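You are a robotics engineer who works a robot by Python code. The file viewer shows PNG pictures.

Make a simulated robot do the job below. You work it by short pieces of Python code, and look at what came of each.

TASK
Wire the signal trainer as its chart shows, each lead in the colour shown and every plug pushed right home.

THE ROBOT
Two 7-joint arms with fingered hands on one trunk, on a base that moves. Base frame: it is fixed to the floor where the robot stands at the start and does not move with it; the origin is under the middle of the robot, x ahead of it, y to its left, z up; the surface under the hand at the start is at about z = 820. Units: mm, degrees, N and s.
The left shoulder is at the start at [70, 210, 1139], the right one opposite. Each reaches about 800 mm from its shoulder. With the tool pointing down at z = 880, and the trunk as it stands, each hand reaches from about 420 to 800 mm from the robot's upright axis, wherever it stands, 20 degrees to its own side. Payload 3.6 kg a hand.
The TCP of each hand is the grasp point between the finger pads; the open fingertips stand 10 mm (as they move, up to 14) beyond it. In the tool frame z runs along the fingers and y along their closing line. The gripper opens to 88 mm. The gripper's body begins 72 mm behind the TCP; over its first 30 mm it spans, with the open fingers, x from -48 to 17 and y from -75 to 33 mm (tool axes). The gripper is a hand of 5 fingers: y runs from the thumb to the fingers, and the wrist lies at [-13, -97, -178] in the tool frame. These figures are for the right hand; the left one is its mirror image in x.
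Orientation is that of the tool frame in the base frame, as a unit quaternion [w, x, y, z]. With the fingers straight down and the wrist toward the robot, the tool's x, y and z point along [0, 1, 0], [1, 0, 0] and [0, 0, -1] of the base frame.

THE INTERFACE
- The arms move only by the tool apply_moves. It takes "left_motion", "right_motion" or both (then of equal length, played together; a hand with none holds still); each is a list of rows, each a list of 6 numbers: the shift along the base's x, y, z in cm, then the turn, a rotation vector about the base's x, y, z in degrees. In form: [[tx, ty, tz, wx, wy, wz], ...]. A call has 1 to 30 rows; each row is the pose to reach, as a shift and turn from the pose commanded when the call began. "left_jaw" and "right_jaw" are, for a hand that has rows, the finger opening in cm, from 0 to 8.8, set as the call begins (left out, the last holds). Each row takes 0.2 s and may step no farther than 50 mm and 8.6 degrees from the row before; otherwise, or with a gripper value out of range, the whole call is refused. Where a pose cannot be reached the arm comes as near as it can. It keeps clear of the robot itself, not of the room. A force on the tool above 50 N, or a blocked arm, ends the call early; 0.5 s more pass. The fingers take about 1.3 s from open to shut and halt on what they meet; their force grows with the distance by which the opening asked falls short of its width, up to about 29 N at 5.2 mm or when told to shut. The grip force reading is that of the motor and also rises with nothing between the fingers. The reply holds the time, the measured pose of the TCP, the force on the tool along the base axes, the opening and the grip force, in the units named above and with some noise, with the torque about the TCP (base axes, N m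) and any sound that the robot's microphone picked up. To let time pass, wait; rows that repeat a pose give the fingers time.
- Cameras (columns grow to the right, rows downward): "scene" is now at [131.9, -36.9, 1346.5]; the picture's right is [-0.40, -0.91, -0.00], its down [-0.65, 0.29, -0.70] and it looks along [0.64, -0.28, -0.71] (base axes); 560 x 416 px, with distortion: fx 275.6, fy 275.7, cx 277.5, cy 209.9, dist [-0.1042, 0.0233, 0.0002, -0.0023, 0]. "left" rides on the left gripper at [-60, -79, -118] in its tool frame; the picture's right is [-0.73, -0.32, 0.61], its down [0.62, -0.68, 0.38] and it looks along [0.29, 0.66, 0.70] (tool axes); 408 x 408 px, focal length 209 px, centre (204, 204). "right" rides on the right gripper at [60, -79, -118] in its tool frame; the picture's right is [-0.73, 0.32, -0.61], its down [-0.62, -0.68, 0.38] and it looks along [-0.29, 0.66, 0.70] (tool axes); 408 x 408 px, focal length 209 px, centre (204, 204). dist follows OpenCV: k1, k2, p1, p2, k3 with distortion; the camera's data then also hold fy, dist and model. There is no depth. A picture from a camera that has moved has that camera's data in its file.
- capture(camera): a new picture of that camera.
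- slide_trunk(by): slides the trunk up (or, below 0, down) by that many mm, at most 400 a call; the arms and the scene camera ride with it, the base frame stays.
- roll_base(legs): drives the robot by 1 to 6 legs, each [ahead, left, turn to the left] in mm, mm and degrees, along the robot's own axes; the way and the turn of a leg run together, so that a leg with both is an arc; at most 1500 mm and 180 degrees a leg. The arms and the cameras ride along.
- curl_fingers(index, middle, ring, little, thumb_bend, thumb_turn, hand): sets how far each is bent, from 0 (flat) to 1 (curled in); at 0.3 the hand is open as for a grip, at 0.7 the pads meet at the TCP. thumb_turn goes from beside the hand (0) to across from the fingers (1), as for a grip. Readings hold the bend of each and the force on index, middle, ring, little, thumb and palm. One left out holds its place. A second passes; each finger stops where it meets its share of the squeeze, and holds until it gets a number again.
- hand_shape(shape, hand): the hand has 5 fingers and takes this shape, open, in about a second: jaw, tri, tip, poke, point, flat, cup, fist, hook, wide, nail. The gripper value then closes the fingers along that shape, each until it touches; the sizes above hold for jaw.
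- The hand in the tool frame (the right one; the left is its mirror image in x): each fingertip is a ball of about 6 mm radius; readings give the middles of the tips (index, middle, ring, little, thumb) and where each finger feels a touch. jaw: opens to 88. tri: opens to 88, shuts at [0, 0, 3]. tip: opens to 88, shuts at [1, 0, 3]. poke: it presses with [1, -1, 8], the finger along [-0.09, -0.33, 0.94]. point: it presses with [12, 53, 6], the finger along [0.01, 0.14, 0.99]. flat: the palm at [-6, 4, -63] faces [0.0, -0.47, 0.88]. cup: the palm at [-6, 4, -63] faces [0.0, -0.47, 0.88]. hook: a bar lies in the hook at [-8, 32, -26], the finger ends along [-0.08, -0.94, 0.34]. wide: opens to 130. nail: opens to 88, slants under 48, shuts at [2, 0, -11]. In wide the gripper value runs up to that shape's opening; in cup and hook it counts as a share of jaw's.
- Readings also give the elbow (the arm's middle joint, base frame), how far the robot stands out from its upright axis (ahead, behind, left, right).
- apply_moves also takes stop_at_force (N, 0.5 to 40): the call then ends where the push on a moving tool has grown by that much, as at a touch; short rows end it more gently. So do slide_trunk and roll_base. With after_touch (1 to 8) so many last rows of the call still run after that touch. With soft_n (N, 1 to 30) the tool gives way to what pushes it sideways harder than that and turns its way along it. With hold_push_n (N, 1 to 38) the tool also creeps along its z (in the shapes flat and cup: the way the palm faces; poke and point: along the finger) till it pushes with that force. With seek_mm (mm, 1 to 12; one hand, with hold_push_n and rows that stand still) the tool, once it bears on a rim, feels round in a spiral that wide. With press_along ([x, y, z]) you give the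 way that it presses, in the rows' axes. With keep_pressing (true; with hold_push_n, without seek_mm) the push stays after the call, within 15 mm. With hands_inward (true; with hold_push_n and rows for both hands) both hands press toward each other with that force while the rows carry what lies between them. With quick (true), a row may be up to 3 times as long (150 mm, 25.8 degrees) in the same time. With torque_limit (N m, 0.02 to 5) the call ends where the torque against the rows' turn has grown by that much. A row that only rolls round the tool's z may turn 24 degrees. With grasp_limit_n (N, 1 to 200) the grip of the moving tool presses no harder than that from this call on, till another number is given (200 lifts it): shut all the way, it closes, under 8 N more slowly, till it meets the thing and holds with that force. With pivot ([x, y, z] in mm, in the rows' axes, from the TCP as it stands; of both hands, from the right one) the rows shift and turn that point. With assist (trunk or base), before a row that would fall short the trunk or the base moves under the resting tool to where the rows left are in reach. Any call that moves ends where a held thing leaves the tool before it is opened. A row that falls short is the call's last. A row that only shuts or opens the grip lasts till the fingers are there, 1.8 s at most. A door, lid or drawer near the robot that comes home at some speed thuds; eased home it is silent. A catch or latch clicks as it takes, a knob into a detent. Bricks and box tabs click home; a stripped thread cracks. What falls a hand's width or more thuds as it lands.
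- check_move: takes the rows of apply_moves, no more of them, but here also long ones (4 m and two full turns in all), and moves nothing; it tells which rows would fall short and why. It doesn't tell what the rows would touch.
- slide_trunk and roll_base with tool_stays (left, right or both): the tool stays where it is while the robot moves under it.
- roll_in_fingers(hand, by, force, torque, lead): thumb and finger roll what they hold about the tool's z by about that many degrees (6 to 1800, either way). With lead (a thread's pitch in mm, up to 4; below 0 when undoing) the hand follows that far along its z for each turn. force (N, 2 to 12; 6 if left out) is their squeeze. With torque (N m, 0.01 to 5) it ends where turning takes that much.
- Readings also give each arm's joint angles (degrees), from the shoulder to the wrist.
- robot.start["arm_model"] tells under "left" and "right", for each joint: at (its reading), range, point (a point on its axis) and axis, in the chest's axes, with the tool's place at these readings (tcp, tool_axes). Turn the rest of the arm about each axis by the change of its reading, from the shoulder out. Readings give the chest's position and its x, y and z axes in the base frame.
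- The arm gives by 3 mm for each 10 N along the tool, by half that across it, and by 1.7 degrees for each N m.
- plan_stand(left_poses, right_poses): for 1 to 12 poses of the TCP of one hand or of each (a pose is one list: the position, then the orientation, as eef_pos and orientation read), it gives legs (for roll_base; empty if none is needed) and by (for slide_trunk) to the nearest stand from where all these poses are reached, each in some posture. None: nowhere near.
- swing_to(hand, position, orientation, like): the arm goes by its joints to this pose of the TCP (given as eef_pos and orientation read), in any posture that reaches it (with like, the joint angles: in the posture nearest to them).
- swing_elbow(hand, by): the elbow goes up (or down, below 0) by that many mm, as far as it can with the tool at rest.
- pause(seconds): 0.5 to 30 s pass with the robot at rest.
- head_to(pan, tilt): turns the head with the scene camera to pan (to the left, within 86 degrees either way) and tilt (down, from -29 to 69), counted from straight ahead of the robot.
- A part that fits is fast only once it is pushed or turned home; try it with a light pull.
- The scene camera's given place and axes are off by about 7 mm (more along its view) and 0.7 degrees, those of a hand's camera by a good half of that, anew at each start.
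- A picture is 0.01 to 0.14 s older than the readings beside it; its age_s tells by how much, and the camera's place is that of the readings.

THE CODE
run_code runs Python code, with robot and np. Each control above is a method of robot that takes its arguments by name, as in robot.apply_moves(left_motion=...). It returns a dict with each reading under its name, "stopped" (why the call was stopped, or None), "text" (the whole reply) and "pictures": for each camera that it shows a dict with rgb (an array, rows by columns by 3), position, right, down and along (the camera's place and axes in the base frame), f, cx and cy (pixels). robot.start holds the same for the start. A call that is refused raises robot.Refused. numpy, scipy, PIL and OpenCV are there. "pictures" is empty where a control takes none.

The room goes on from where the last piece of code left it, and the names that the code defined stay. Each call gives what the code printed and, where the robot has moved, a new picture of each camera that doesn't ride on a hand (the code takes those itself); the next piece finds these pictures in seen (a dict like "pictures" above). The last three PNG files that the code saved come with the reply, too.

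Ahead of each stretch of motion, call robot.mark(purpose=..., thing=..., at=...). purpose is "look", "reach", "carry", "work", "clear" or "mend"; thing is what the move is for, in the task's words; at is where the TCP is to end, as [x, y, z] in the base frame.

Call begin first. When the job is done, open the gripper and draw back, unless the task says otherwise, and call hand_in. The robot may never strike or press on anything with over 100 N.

Request:
begin()

```text
The code runs in /workdir/runs/start0.
time: 0.0
left_eef_pos: [411.1, -21.9, 1164.1]
left_orientation: [0.0, 0.706, 0.708, 0.0]
left_contact_force: [-0.7, 0.6, 0.3]
left_moment: [-0.01, 0.0, 0.02]
left_width: 87.7
left_finger_force: 0.0
left_shape: jaw
left_bend: [0.3, 0.3, 0.3, 0.3, 0.3, 0.97]
left_finger forces: [0.0, 0.0, 0.1, 0.0, 0.1, 0.1]
left_fingertips: [[-5.6, 49.2, 2.0], [9.8, 49.9, 2.6], [23.2, 49.3, 0.1], [36.3, 47.8, -15.9], [-0.7, -50.2, 0.6]]
left_joint angles: [139.3, 18.8, -99.3, 111.9, 98.9, -80.8, 91.5]
left_elbow: [270.6, 281.1, 1362.5]
right_eef_pos: [423.6, -379.2, 1168.5]
right_orientation: [0.0, 0.707, 0.707, 0.001]
right_contact_force: [-0.4, -0.6, -0.3]
right_moment: [0.0, -0.01, 0.0]
right_width: 87.5
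right_finger_force: 0.1
right_shape: jaw
right_bend: [0.3, 0.3, 0.3, 0.3, 0.3, 0.97]
right_finger forces: [0.1, 0.1, 0.1, 0.0, 0.0, 0.1]
right_fingertips: [[5.3, 48.8, 2.4], [-8.9, 50.0, 2.5], [-23.0, 49.7, -0.2], [-36.3, 48.1, -16.3], [0.0, -49.6, 0.3]]
right_joint angles: [16.5, 112.5, 9.1, 113.9, -75.2, 70.3, -152.8]
right_elbow: [61.5, -490.2, 1261.7]
trunk travel left (down, up): [-675.0, 265.0]
robot x, y, heading: [3.0, -0.8, -0.0]
stands out: [488.0, 267.0, 338.0, 568.0]
chest position: [3.3, -1.5, 1139.4]
chest axes: [[1.0, 0.0, -0.0018], [0.0, 1.0, 0.0014], [0.0018, -0.0014, 1.0]]
head pan, tilt: [-23.8, 45.2]
at 0 s; pictures: scene
```

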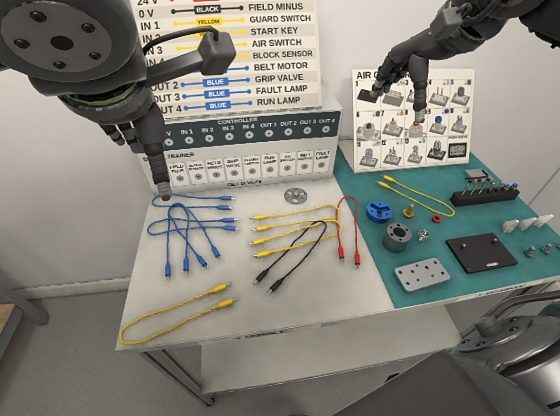

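```python
import numpy as np, cv2
from PIL import Image
print(robot.start.keys())
for k,v in robot.start.items():
    if k not in('pictures','text'): print(k, v)
p=robot.start['pictures']['scene']
print({k:v for k,v in p.items() if k!='rgb'})
def save(p,name,s=3,crop=None):
    im=p['rgb'] if isinstance(p,dict) else p
    if crop is not None:
        im=im[crop[1]:crop[3],crop[0]:crop[2]]
    im=cv2.resize(im,None,fx=s,fy=s,interpolation=cv2.INTER_CUBIC)
    Image.fromarray(im).save(name)
save(p,'scene.png',3)
r=robot.capture(camera='left'); print(r.keys()); L0=r['pictures']['left']; save(L0,'l.png',2.5)
r=robot.capture(camera='right'); R0=r['pictures']['right']; save(R0,'r.png',2.5)
print({k:v for k,v in L0.items() if k!='rgb'})
print({k:v for k,v in R0.items() if k!='rgb'})
```

```text
dict_keys(['stopped', 'text', 'time', 'left_eef_pos', 'left_orientation', 'left_contact_force', 'left_moment', 'left_width', 'left_finger_force', 'left_shape', 'left_bend', 'left_finger forces', 'left_fingertips', 'left_joint angles', 'left_elbow', 'right_eef_pos', 'right_orientation', 'right_contact_force', 'right_moment', 'right_width', 'right_finger_force', 'right_shape', 'right_bend', 'right_finger forces', 'right_fingertips', 'right_joint angles', 'right_elbow', 'trunk travel left (down, up)', 'robot x, y, heading', 'stands out', 'chest position', 'chest axes', 'head pan, tilt', 'pictures', 'arm_model'])
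stopped None
time 0.0
left_eef_pos [411.1, -21.9, 1164.1]
left_orientation [0.0, 0.706, 0.708, 0.0]
left_contact_force [-0.7, 0.6, 0.3]
left_moment [-0.01, 0.0, 0.02]
left_width 87.7
left_finger_force 0.0
left_shape jaw
left_bend [0.3, 0.3, 0.3, 0.3, 0.3, 0.97]
left_finger forces [0.0, 0.0, 0.1, 0.0, 0.1, 0.1]
left_fingertips [[-5.6, 49.2, 2.0], [9.8, 49.9, 2.6], [23.2, 49.3, 0.1], [36.3, 47.8, -15.9], [-0.7, -50.2, 0.6]]
left_joint angles [139.3, 18.8, -99.3, 111.9, 98.9, -80.8, 91.5]
left_elbow [270.6, 281.1, 1362.5]
right_eef_pos [423.6, -379.2, 1168.5]
right_orientation [0.0, 0.707, 0.707, 0.001]
right_contact_force [-0.4, -0.6, -0.3]
right_moment [0.0, -0.01, 0.0]
right_width 87.5
right_finger_force 0.1
right_shape jaw
right_bend [0.3, 0.3, 0.3, 0.3, 0.3, 0.97]
right_finger forces [0.1, 0.1, 0.1, 0.0, 0.0, 0.1]
right_fingertips [[5.3, 48.8, 2.4], [-8.9, 50.0, 2.5], [-23.0, 49.7, -0.2], [-36.3, 48.1, -16.3], [0.0, -49.6, 0.3]]
right_joint angles [16.5, 112.5, 9.1, 113.9, -75.2, 70.3, -152.8]
right_elbow [61.5, -490.2, 1261.7]
trunk travel left (down, up) [-675.0, 265.0]
robot x, y, heading [3.0, -0.8, -0.0]
stands out [488.0, 267.0, 338.0, 568.0]
chest position [3.3, -1.5, 1139.4]
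chest axes [[1.0, 0.0, -0.0018], [0.0, 1.0, 0.0014], [0.0018, -0.0014, 1.0]]
head pan, tilt [-23.8, 45.2]
arm_model {'left': {'at': [139.3, 18.83, -99.33, 111.92, 98.86, -80.83, 91.52], 'range': [[-66.0, 170.0], [-23.0, 147.0], [-147.0, 147.0], [2.0, 144.0], [-164.0, 164.0], [-81.0, 81.0], [-172.0, 172.0]], 'point': [[67.9, 143.9, 0.1], [67.9, 211.8, 0.0], [124.6, 241.6, 66.1], [266.4, 284.0, 224.3], [293.8, 190.6, 232.1], [309.0, -4.9, 204.3], [342.2, -5.0, 160.5]], 'axis': [[0.0, -1.0, 0.0014], [-0.7594, 0.0009, 0.6507], [-0.6158, -0.3238, -0.7183], [0.7153, 0.1525, -0.682], [-0.0767, 0.9871, 0.1404], [-0.7965, 0.0241, -0.6042], [-0.6043, 0.0013, 0.7967]], 'slides': [False, False, False, False, False, False, False], 'tcp': [406.4, -17.8, 26.8], 'tool_axes': [[-0.0012, 1.0, -0.0025], [1.0, 0.0013, 0.0031], [0.0031, -0.0025, -1.0]]}, 'right': {'at': [16.49, 112.46, 9.13, 113.94, -75.16, 70.33, -152.79], 'range': [[-66.0, 170.0], [-23.0, 147.0], [-147.0, 147.0], [2.0, 144.0], [-164.0, 164.0], [-81.0, 81.0], [-172.0, 172.0]], 'point': [[67.9, -140.8, 0.5], [67.9, -208.7, 0.6], [57.9, -293.7, 34.4], [60.7, -490.3, 125.5], [149.7, -474.0, 162.4], [322.1, -388.7, 209.4], [355.3, -388.8, 165.5]], 'axis': [[0.0, -1.0, 0.0014], [-0.9583, -0.0004, -0.2856], [-0.1091, -0.9237, 0.3673], [-0.4128, 0.3783, 0.8286], [0.8707, 0.4308, 0.2371], [-0.3641, 0.8889, -0.278], [0.6043, -0.0017, -0.7967]], 'slides': [False, False, False, False, False, False, False], 'tcp': [419.5, -376.5, 31.8], 'tool_axes': [[0.0002, 1.0, -0.0019], [1.0, -0.0002, 0.0032], [0.0032, -0.0019, -1.0]]}}
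{'position': array([ 131.9,  -36.9, 1346.5]), 'right': array([-4.037e-01, -9.149e-01, -5.000e-04]), 'down': array([-0.651 ,  0.2876, -0.7024]), 'along': array([ 0.6428, -0.2832, -0.7117]), 'f': 275.6, 'cx': 277.5, 'cy': 209.9, 'fy': 275.7, 'dist': array([-0.1042,  0.0233,  0.0002, -0.0023,  0.    ]), 'model': 'radial', 'age_s': 0.024}
dict_keys(['stopped', 'text', 'taken', 'pictures'])
{'position': array([ 331.8,  -80.4, 1281.4]), 'right': array([-0.3215, -0.7256, -0.6084]), 'down': array([-0.6823,  0.6231, -0.3825]), 'along': array([ 0.6566,  0.2921, -0.6953]), 'f': 208.7, 'cx': 204.0, 'cy': 204.0, 'age_s': 0.028}
{'position': array([ 345.5, -320.3, 1285.9]), 'right': array([ 0.3236, -0.7263,  0.6065]), 'down': array([-0.6819, -0.6234, -0.3826]), 'along': array([ 0.656 , -0.2898, -0.6969]), 'f': 208.7, 'cx': 204.0, 'cy': 204.0, 'age_s': 0.035}
at 0 s; pictures: scene.png, l.png, r.png
```

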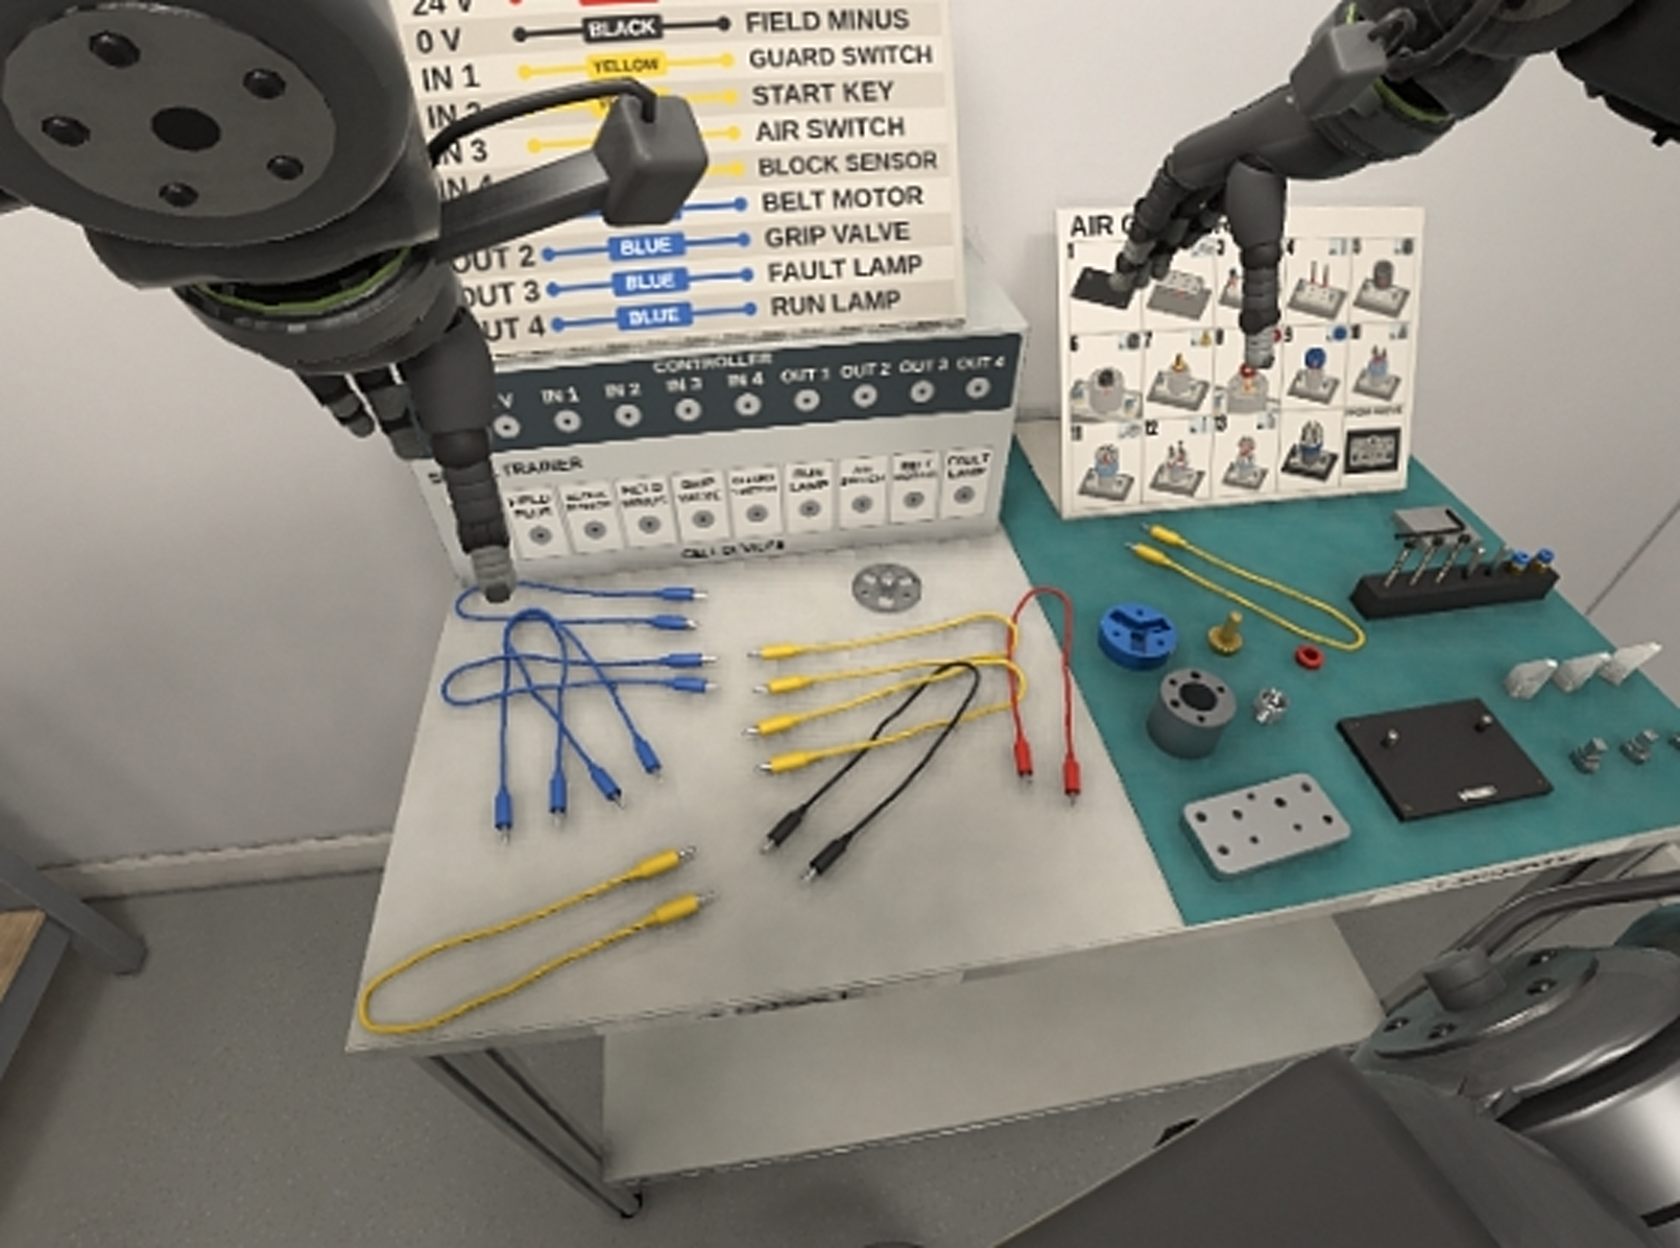

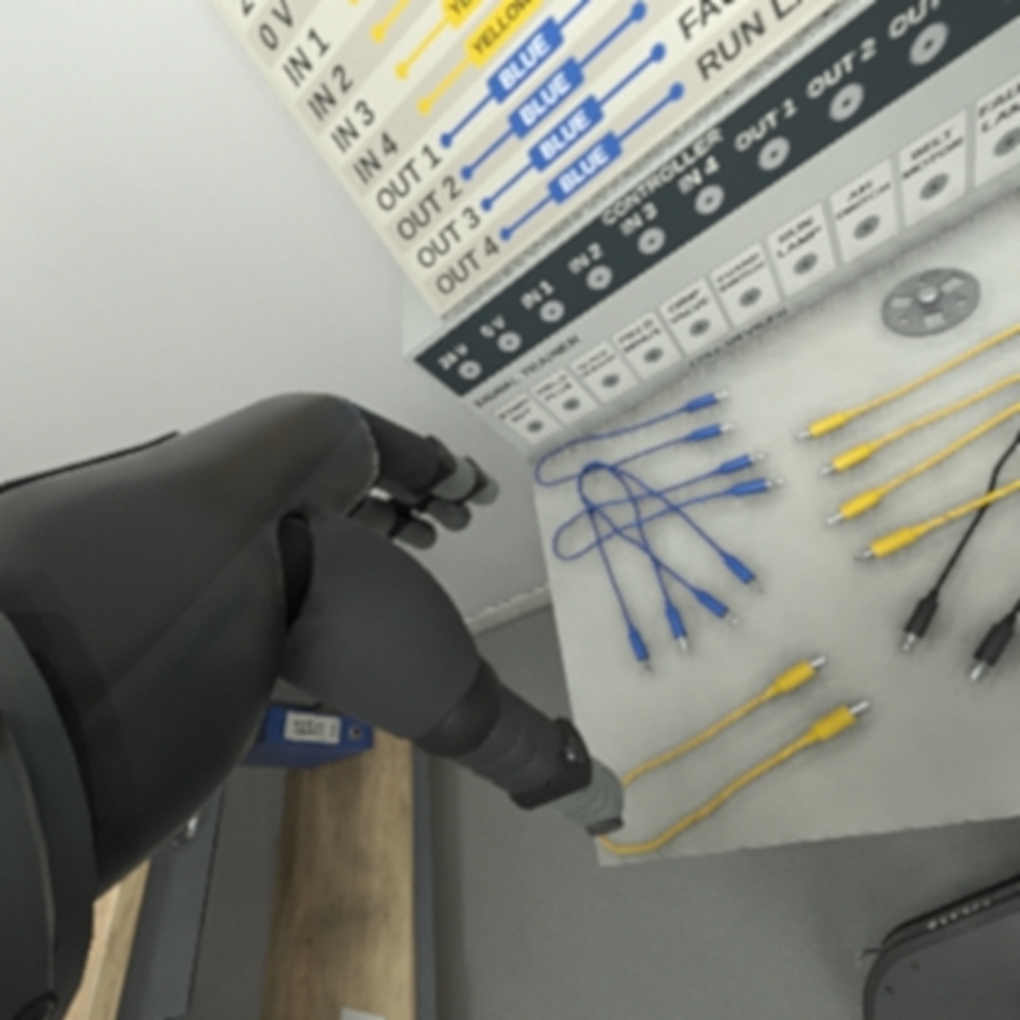

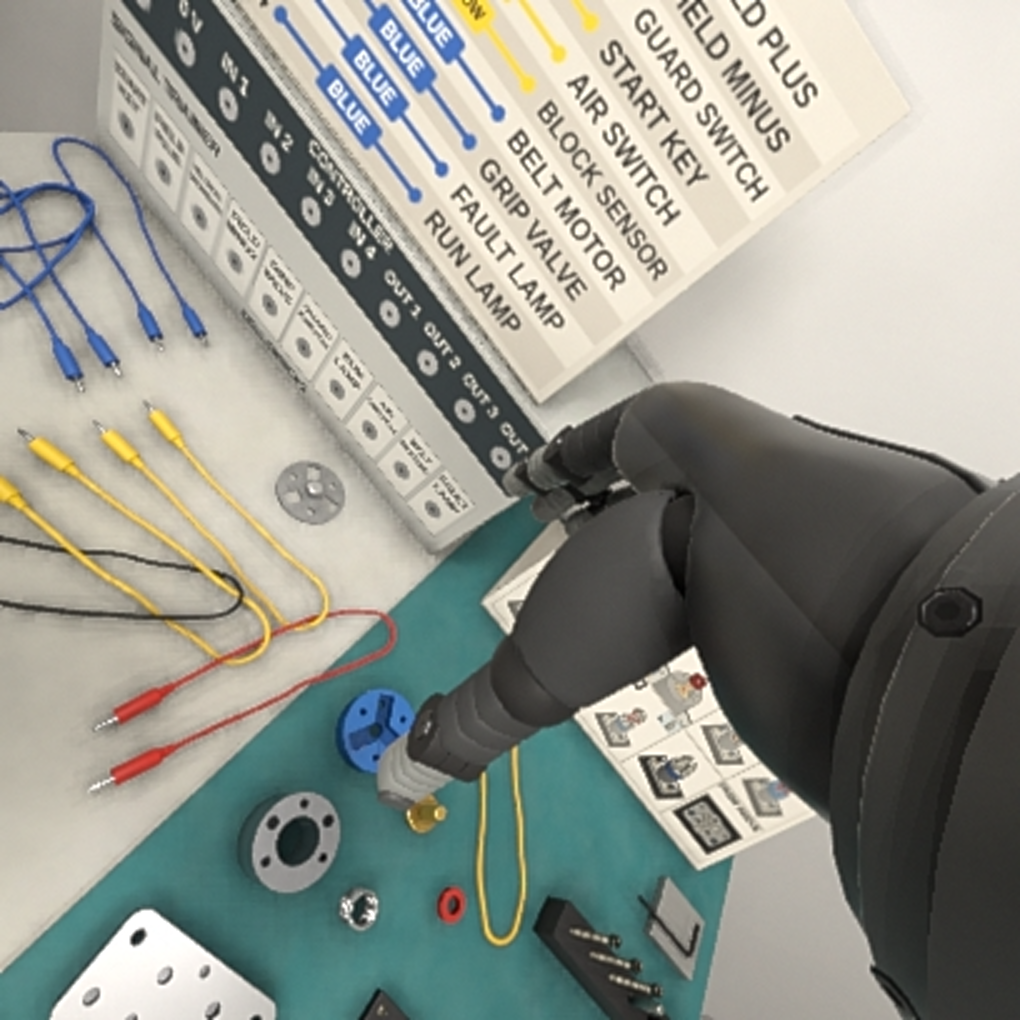

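```python
from scipy.spatial.transform import Rotation as Rot
from scipy.optimize import least_squares
np.set_printoptions(precision=2,suppress=True,linewidth=160)
def camR(p):
    R=np.array([p['right'],p['down'],p['along']],float)
    u,s,vt=np.linalg.svd(R); return u@vt
def proj(p,X):
    X=np.atleast_2d(np.array(X,float)); c=(X-np.array(p['position']))@camR(p).T
    x=c[:,0]/c[:,2]; y=c[:,1]/c[:,2]
    if p.get('dist') is not None:
        k1,k2,p1,p2,k3=p['dist']; r2=x*x+y*y; g=1+k1*r2+k2*r2**2+k3*r2**3
        x,y=x*g+2*p1*x*y+p2*(r2+2*x*x), y*g+p1*(r2+2*y*y)+2*p2*x*y
    return np.stack([p['f']*x+p['cx'],p.get('fy',p['f'])*y+p['cy']],1)
def ray(p,uv):
    uv=np.atleast_2d(np.array(uv,float))
    K=np.array([[p['f'],0,p['cx']],[0,p.get('fy',p['f']),p['cy']],[0,0,1]])
    d=np.array(p['dist']) if p.get('dist') is not None else np.zeros(5)
    n=cv2.undistortPointsIter(uv.reshape(-1,1,2),K,d,None,None,(cv2.TERM_CRITERIA_COUNT|cv2.TERM_CRITERIA_EPS,50,1e-9)).reshape(-1,2) if hasattr(cv2,'undistortPointsIter') else cv2.undistortPoints(uv.reshape(-1,1,2),K,d).reshape(-1,2)
    v=np.c_[n,np.ones(len(n))]@camR(p); return v/np.linalg.norm(v,axis=1,keepdims=True)
def onplane(p,uv,P0=(0,0,820),n=(0,0,1)):
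    v=ray(p,uv); o=np.array(p['position']); t=((np.array(P0)-o)@np.array(n))/(v@np.array(n)); return o+v*t[:,None]
def tri(obs):
    A=np.zeros((3,3));b=np.zeros(3)
    for p,uv in obs:
        v=ray(p,uv)[0];M=np.eye(3)-np.outer(v,v);A+=M;b+=M@np.array(p['position'])
    X=np.linalg.solve(A,b)
    return X,[ (proj(p,X)[0]-np.array(uv)).round(1) for p,uv in obs]
def avgcap(cam,n=6):
    ps=[robot.capture(camera=cam)['pictures'][cam] for i in range(n)]
    q=dict(ps[-1]); q['rgb']=np.mean([x['rgb'].astype(float) for x in ps],0).round().astype(np.uint8)
    for k in('position','right','down','along'): q[k]=np.mean([x[k] for x in ps],0)
    return q
S0=avgcap('scene'); L0=avgcap('left'); R0=avgcap('right')
def grid(p,name,crop,s=6,step=10):
    im=p['rgb'][crop[1]:crop[3],crop[0]:crop[2]]
    im=cv2.resize(im,None,fx=s,fy=s,interpolation=cv2.INTER_CUBIC).copy()
    for u in range((crop[0]//step+1)*step,crop[2],step):
        x=int((u-crop[0]+.5)*s); cv2.line(im,(x,0),(x,8),(255,0,0),1); cv2.putText(im,str(u),(x-12,20),0,.4,(255,0,0),1)
    for v in range((crop[1]//step+1)*step,crop[3],step):
        y=int((v-crop[1]+.5)*s); cv2.line(im,(0,y),(8,y),(255,0,0),1); cv2.putText(im,str(v),(10,y+4),0,.4,(255,0,0),1)
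    Image.fromarray(im).save(name)
grid(S0,'a.png',(130,90,360,200),7)
grid(L0,'b.png',(150,0,408,200),6)
grid(R0,'c.png',(20,0,240,240),6)
```

```text
at 0 s; pictures: a.png, b.png, c.png
```

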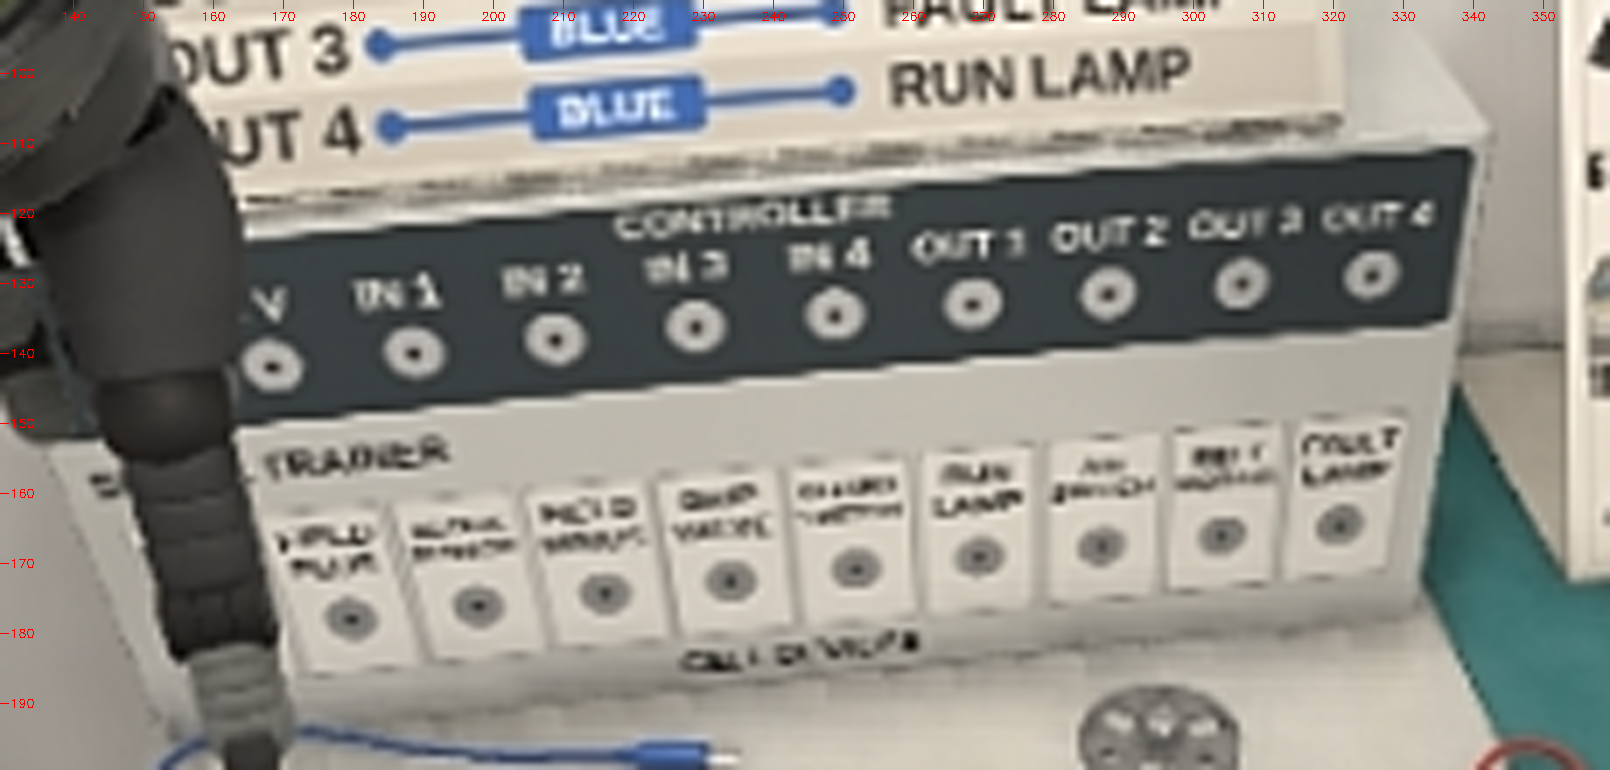

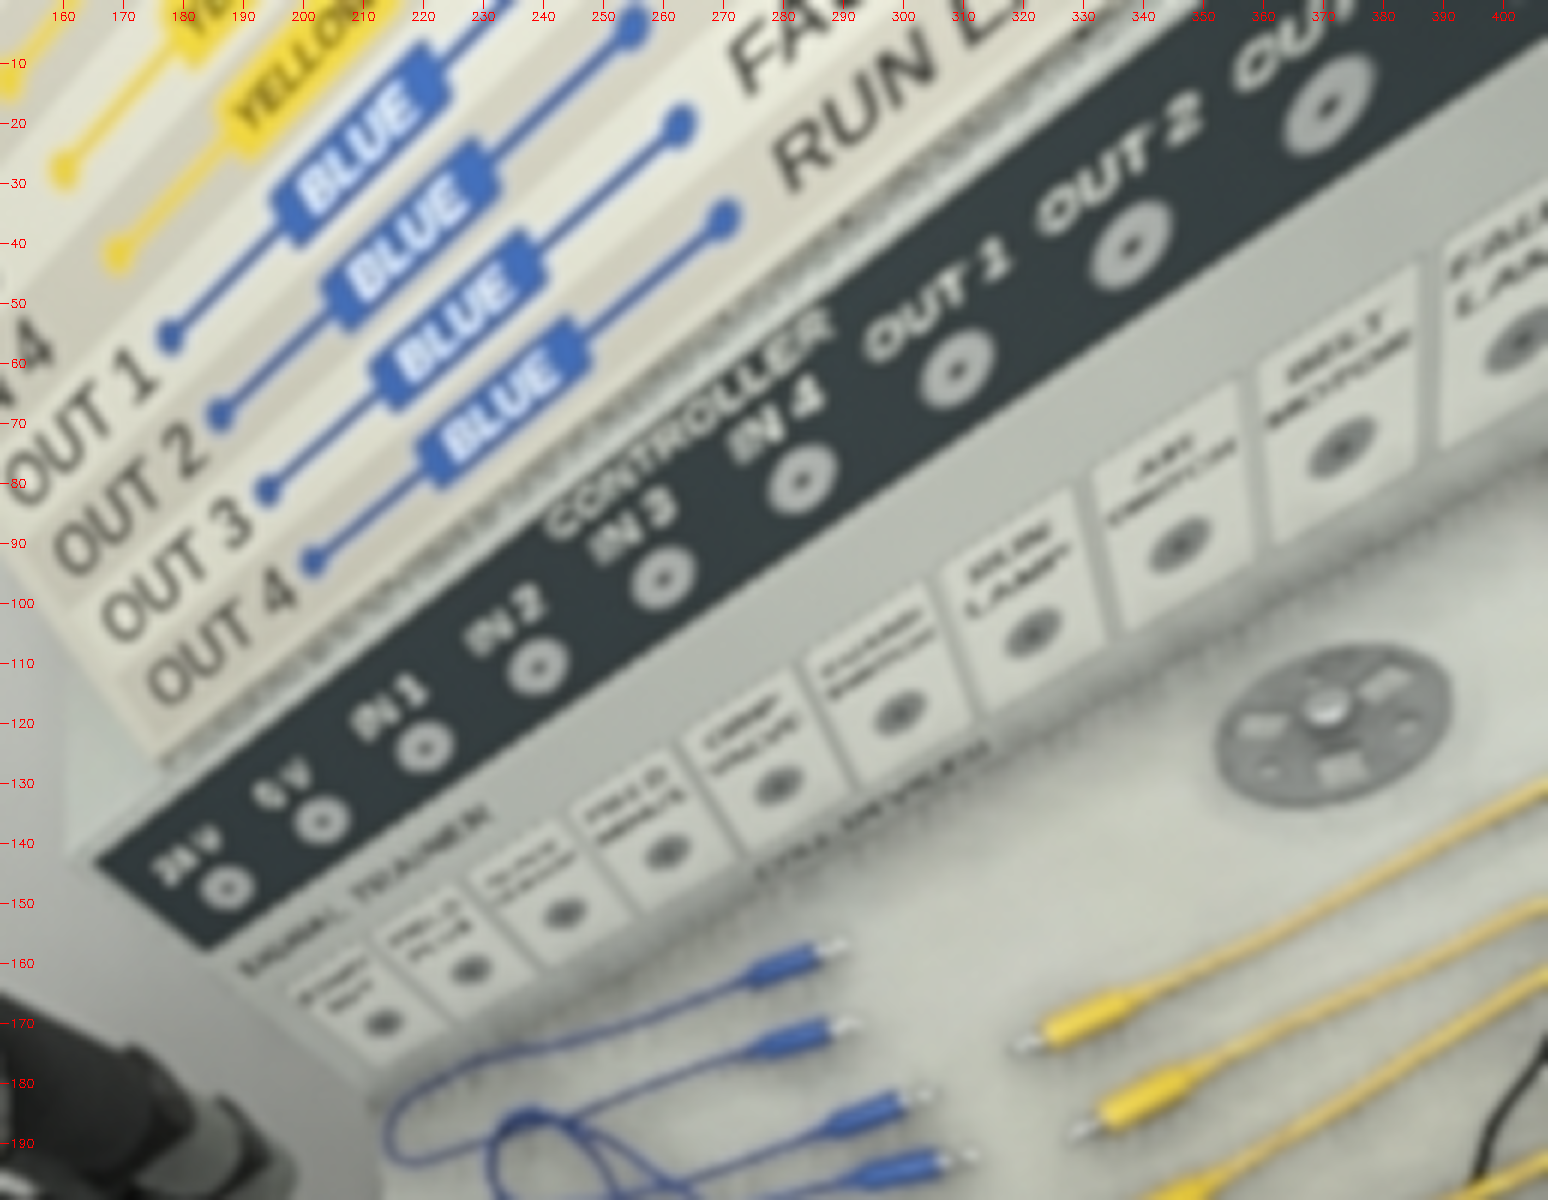

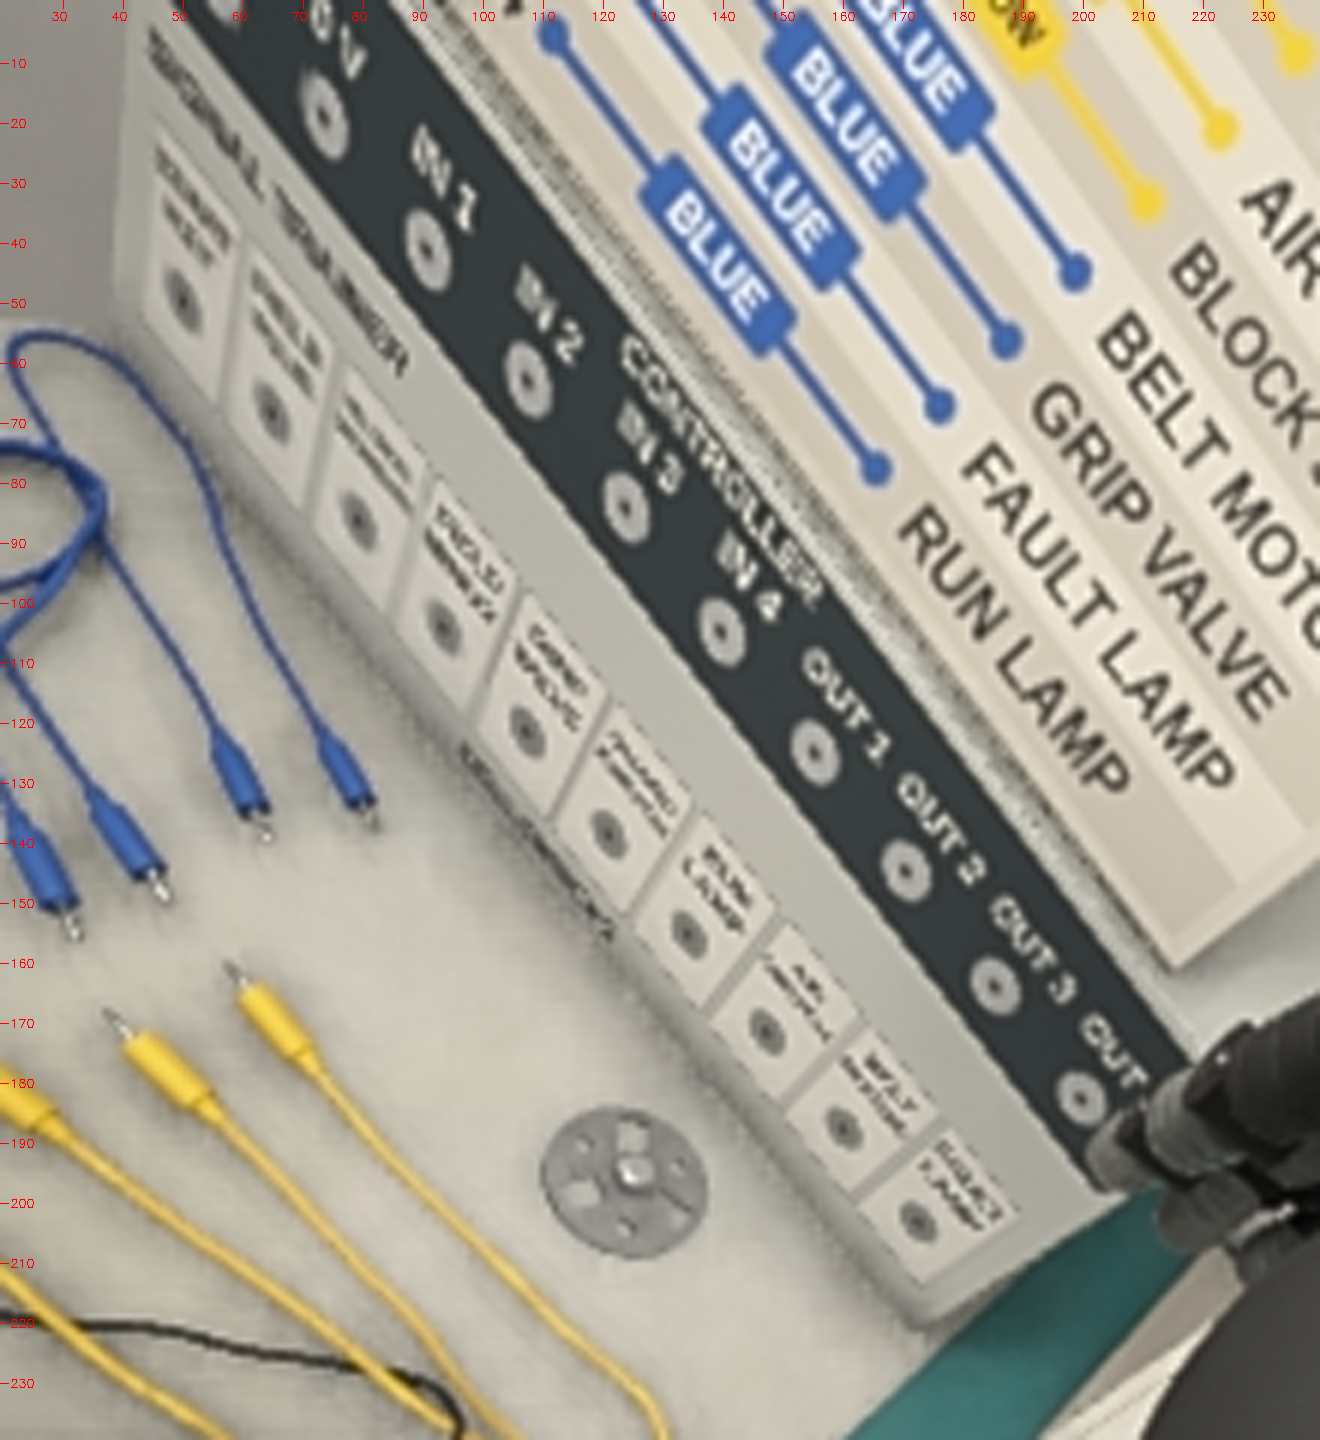

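```python
def uvc(xy,crop,s): return ((xy[0]+.5)/s-.5+crop[0],(xy[1]+.5)/s-.5+crop[1])
def refine(p,uv,r=1.6):
    g=cv2.cvtColor(p['rgb'],cv2.COLOR_RGB2GRAY).astype(np.float32)
    s=10; u,v=uv; u0,v0=int(round(u))-5,int(round(v))-5
    if u0<0 or v0<0 or u0+11>g.shape[1] or v0+11>g.shape[0]: return uv
    pt=cv2.resize(g[v0:v0+11,u0:u0+11],None,fx=s,fy=s,interpolation=cv2.INTER_CUBIC)
    pt=cv2.GaussianBlur(pt,(0,0),5)
    yy,xx=np.mgrid[:110,:110]; U=(xx+.5)/s-.5+u0; V=(yy+.5)/s-.5+v0
    pt[(U-u)**2+(V-v)**2>r*r]=999; i=np.unravel_index(pt.argmin(),pt.shape); return (U[i],V[i])
sU={1:(272,366),2:(414,353),3:(555,340),4:(696,327),5:(835,315),6:(972,303),7:(1108,293),8:(1242,283),9:(1371,275)}
sL={1:(351,619),2:(478,606),3:(605,594),4:(730,582),5:(855,569),6:(978,557),7:(1101,546),8:(1221,536),9:(1339,524)}
lU={0:(227,888),1:(322,820),2:(424,747),3:(538,666),4:(663,578),5:(801,480),6:(957,370),7:(1131,246),8:(1328,106)}
lL={0:(383,1023),1:(471,970),2:(565,913),3:(667,852),4:(778,786),5:(900,713),6:(1032,633),7:(1180,545),8:(1342,448)}
rU={1:(324,116),2:(428,250),3:(528,381),4:(626,508),5:(721,632),6:(815,752),7:(906,871),8:(995,986),9:(1081,1098)}
rL={0:(183,300),1:(272,412),2:(359,521),3:(444,628),4:(527,732),5:(609,834),6:(689,933),7:(767,1031),8:(843,1127),9:(918,1222)}
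obs={}
for row,(a,b,c) in {'U':(sU,lU,rU),'L':(sL,lL,rL)}.items():
    for i in range(10):
        o=[]
        if i in a:o.append(('S',refine(S0,uvc(a[i],(130,90),7),.8)))
        if i in b:o.append(('L',refine(L0,uvc(b[i],(150,0),6),.8)))
        if i in c:o.append(('R',refine(R0,uvc(c[i],(20,0),6),.8)))
        obs[row+str(i)]=o
        cams={'S':S0,'L':L0,'R':R0}
        if len(o)>1:
            X,e=tri([(cams[k],uv) for k,uv in o]); print(row,i,X,e)
grid(S0,'a.png',(110,180,290,350),8)
grid(S0,'b.png',(240,160,470,310),7)
grid(R0,'c.png',(0,40,230,400),4)
```

```text
U 1 [774.81 -30.58 991.03] [array([1.2, 0.1]), array([-0. ,  1.7]), array([ 1.1, -1.6])]
U 2 [760.82 -78.73 991.18] [array([1.4, 0.1]), array([-0.3,  1.8]), array([ 1. , -1.5])]
U 3 [ 746.47 -126.94  991.83] [array([1.6, 0.2]), array([-0.6,  1.9]), array([ 0.9, -1.5])]
U 4 [ 732.26 -174.87  992.4 ] [array([1.7, 0.2]), array([-0.8,  2. ]), array([ 0.8, -1.6])]
U 5 [ 717.81 -222.38  993.18] [array([1.9, 0.3]), array([-1.2,  2.1]), array([ 0.6, -1.6])]
U 6 [ 703.3  -269.9   993.95] [array([2.1, 0.4]), array([-1.5,  2.2]), array([ 0.5, -1.7])]
U 7 [ 688.9  -316.95  994.77] [array([2.1, 0.4]), array([-1.7,  2.2]), array([ 0.4, -1.7])]
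U 8 [ 673.75 -363.41  996.35] [array([2.2, 0.5]), array([-2. ,  2.2]), array([ 0.2, -1.8])]
U 9 [ 668.4  -412.56  989.73] [array([1. , 1.2]), array([ 0.5, -1.8])]
L 0 [783.88  14.61 880.03] [array([0.8, 0.8]), array([ 0.7, -1.2])]
L 1 [774.54 -30.61 876.8 ] [array([1. , 0.2]), array([0. , 1.2]), array([ 0.9, -1.4])]
L 2 [759.32 -78.95 878.45] [array([1.2, 0.2]), array([-0.2,  1.2]), array([ 0.8, -1.3])]
L 3 [ 745.4  -126.81  879.08] [array([1.3, 0.3]), array([-0.3,  1.2]), array([ 0.8, -1.4])]
L 4 [ 731.25 -174.29  879.62] [array([1.5, 0.3]), array([-0.6,  1.4]), array([ 0.7, -1.4])]
L 5 [ 717.28 -222.11  880.07] [array([1.6, 0.4]), array([-0.7,  1.3]), array([ 0.6, -1.4])]
L 6 [ 702.49 -269.04  881.66] [array([1.8, 0.5]), array([-1. ,  1.3]), array([ 0.4, -1.5])]
L 7 [ 687.78 -316.11  883.32] [array([1.8, 0.4]), array([-1.1,  1.3]), array([ 0.3, -1.5])]
L 8 [ 673.84 -362.81  884.  ] [array([1.8, 0.5]), array([-1.2,  1.3]), array([ 0.2, -1.6])]
L 9 [ 665.44 -410.98  878.54] [array([1. , 0.9]), array([ 0.3, -1.6])]
at 0 s; pictures: a.png, b.png, c.png
```

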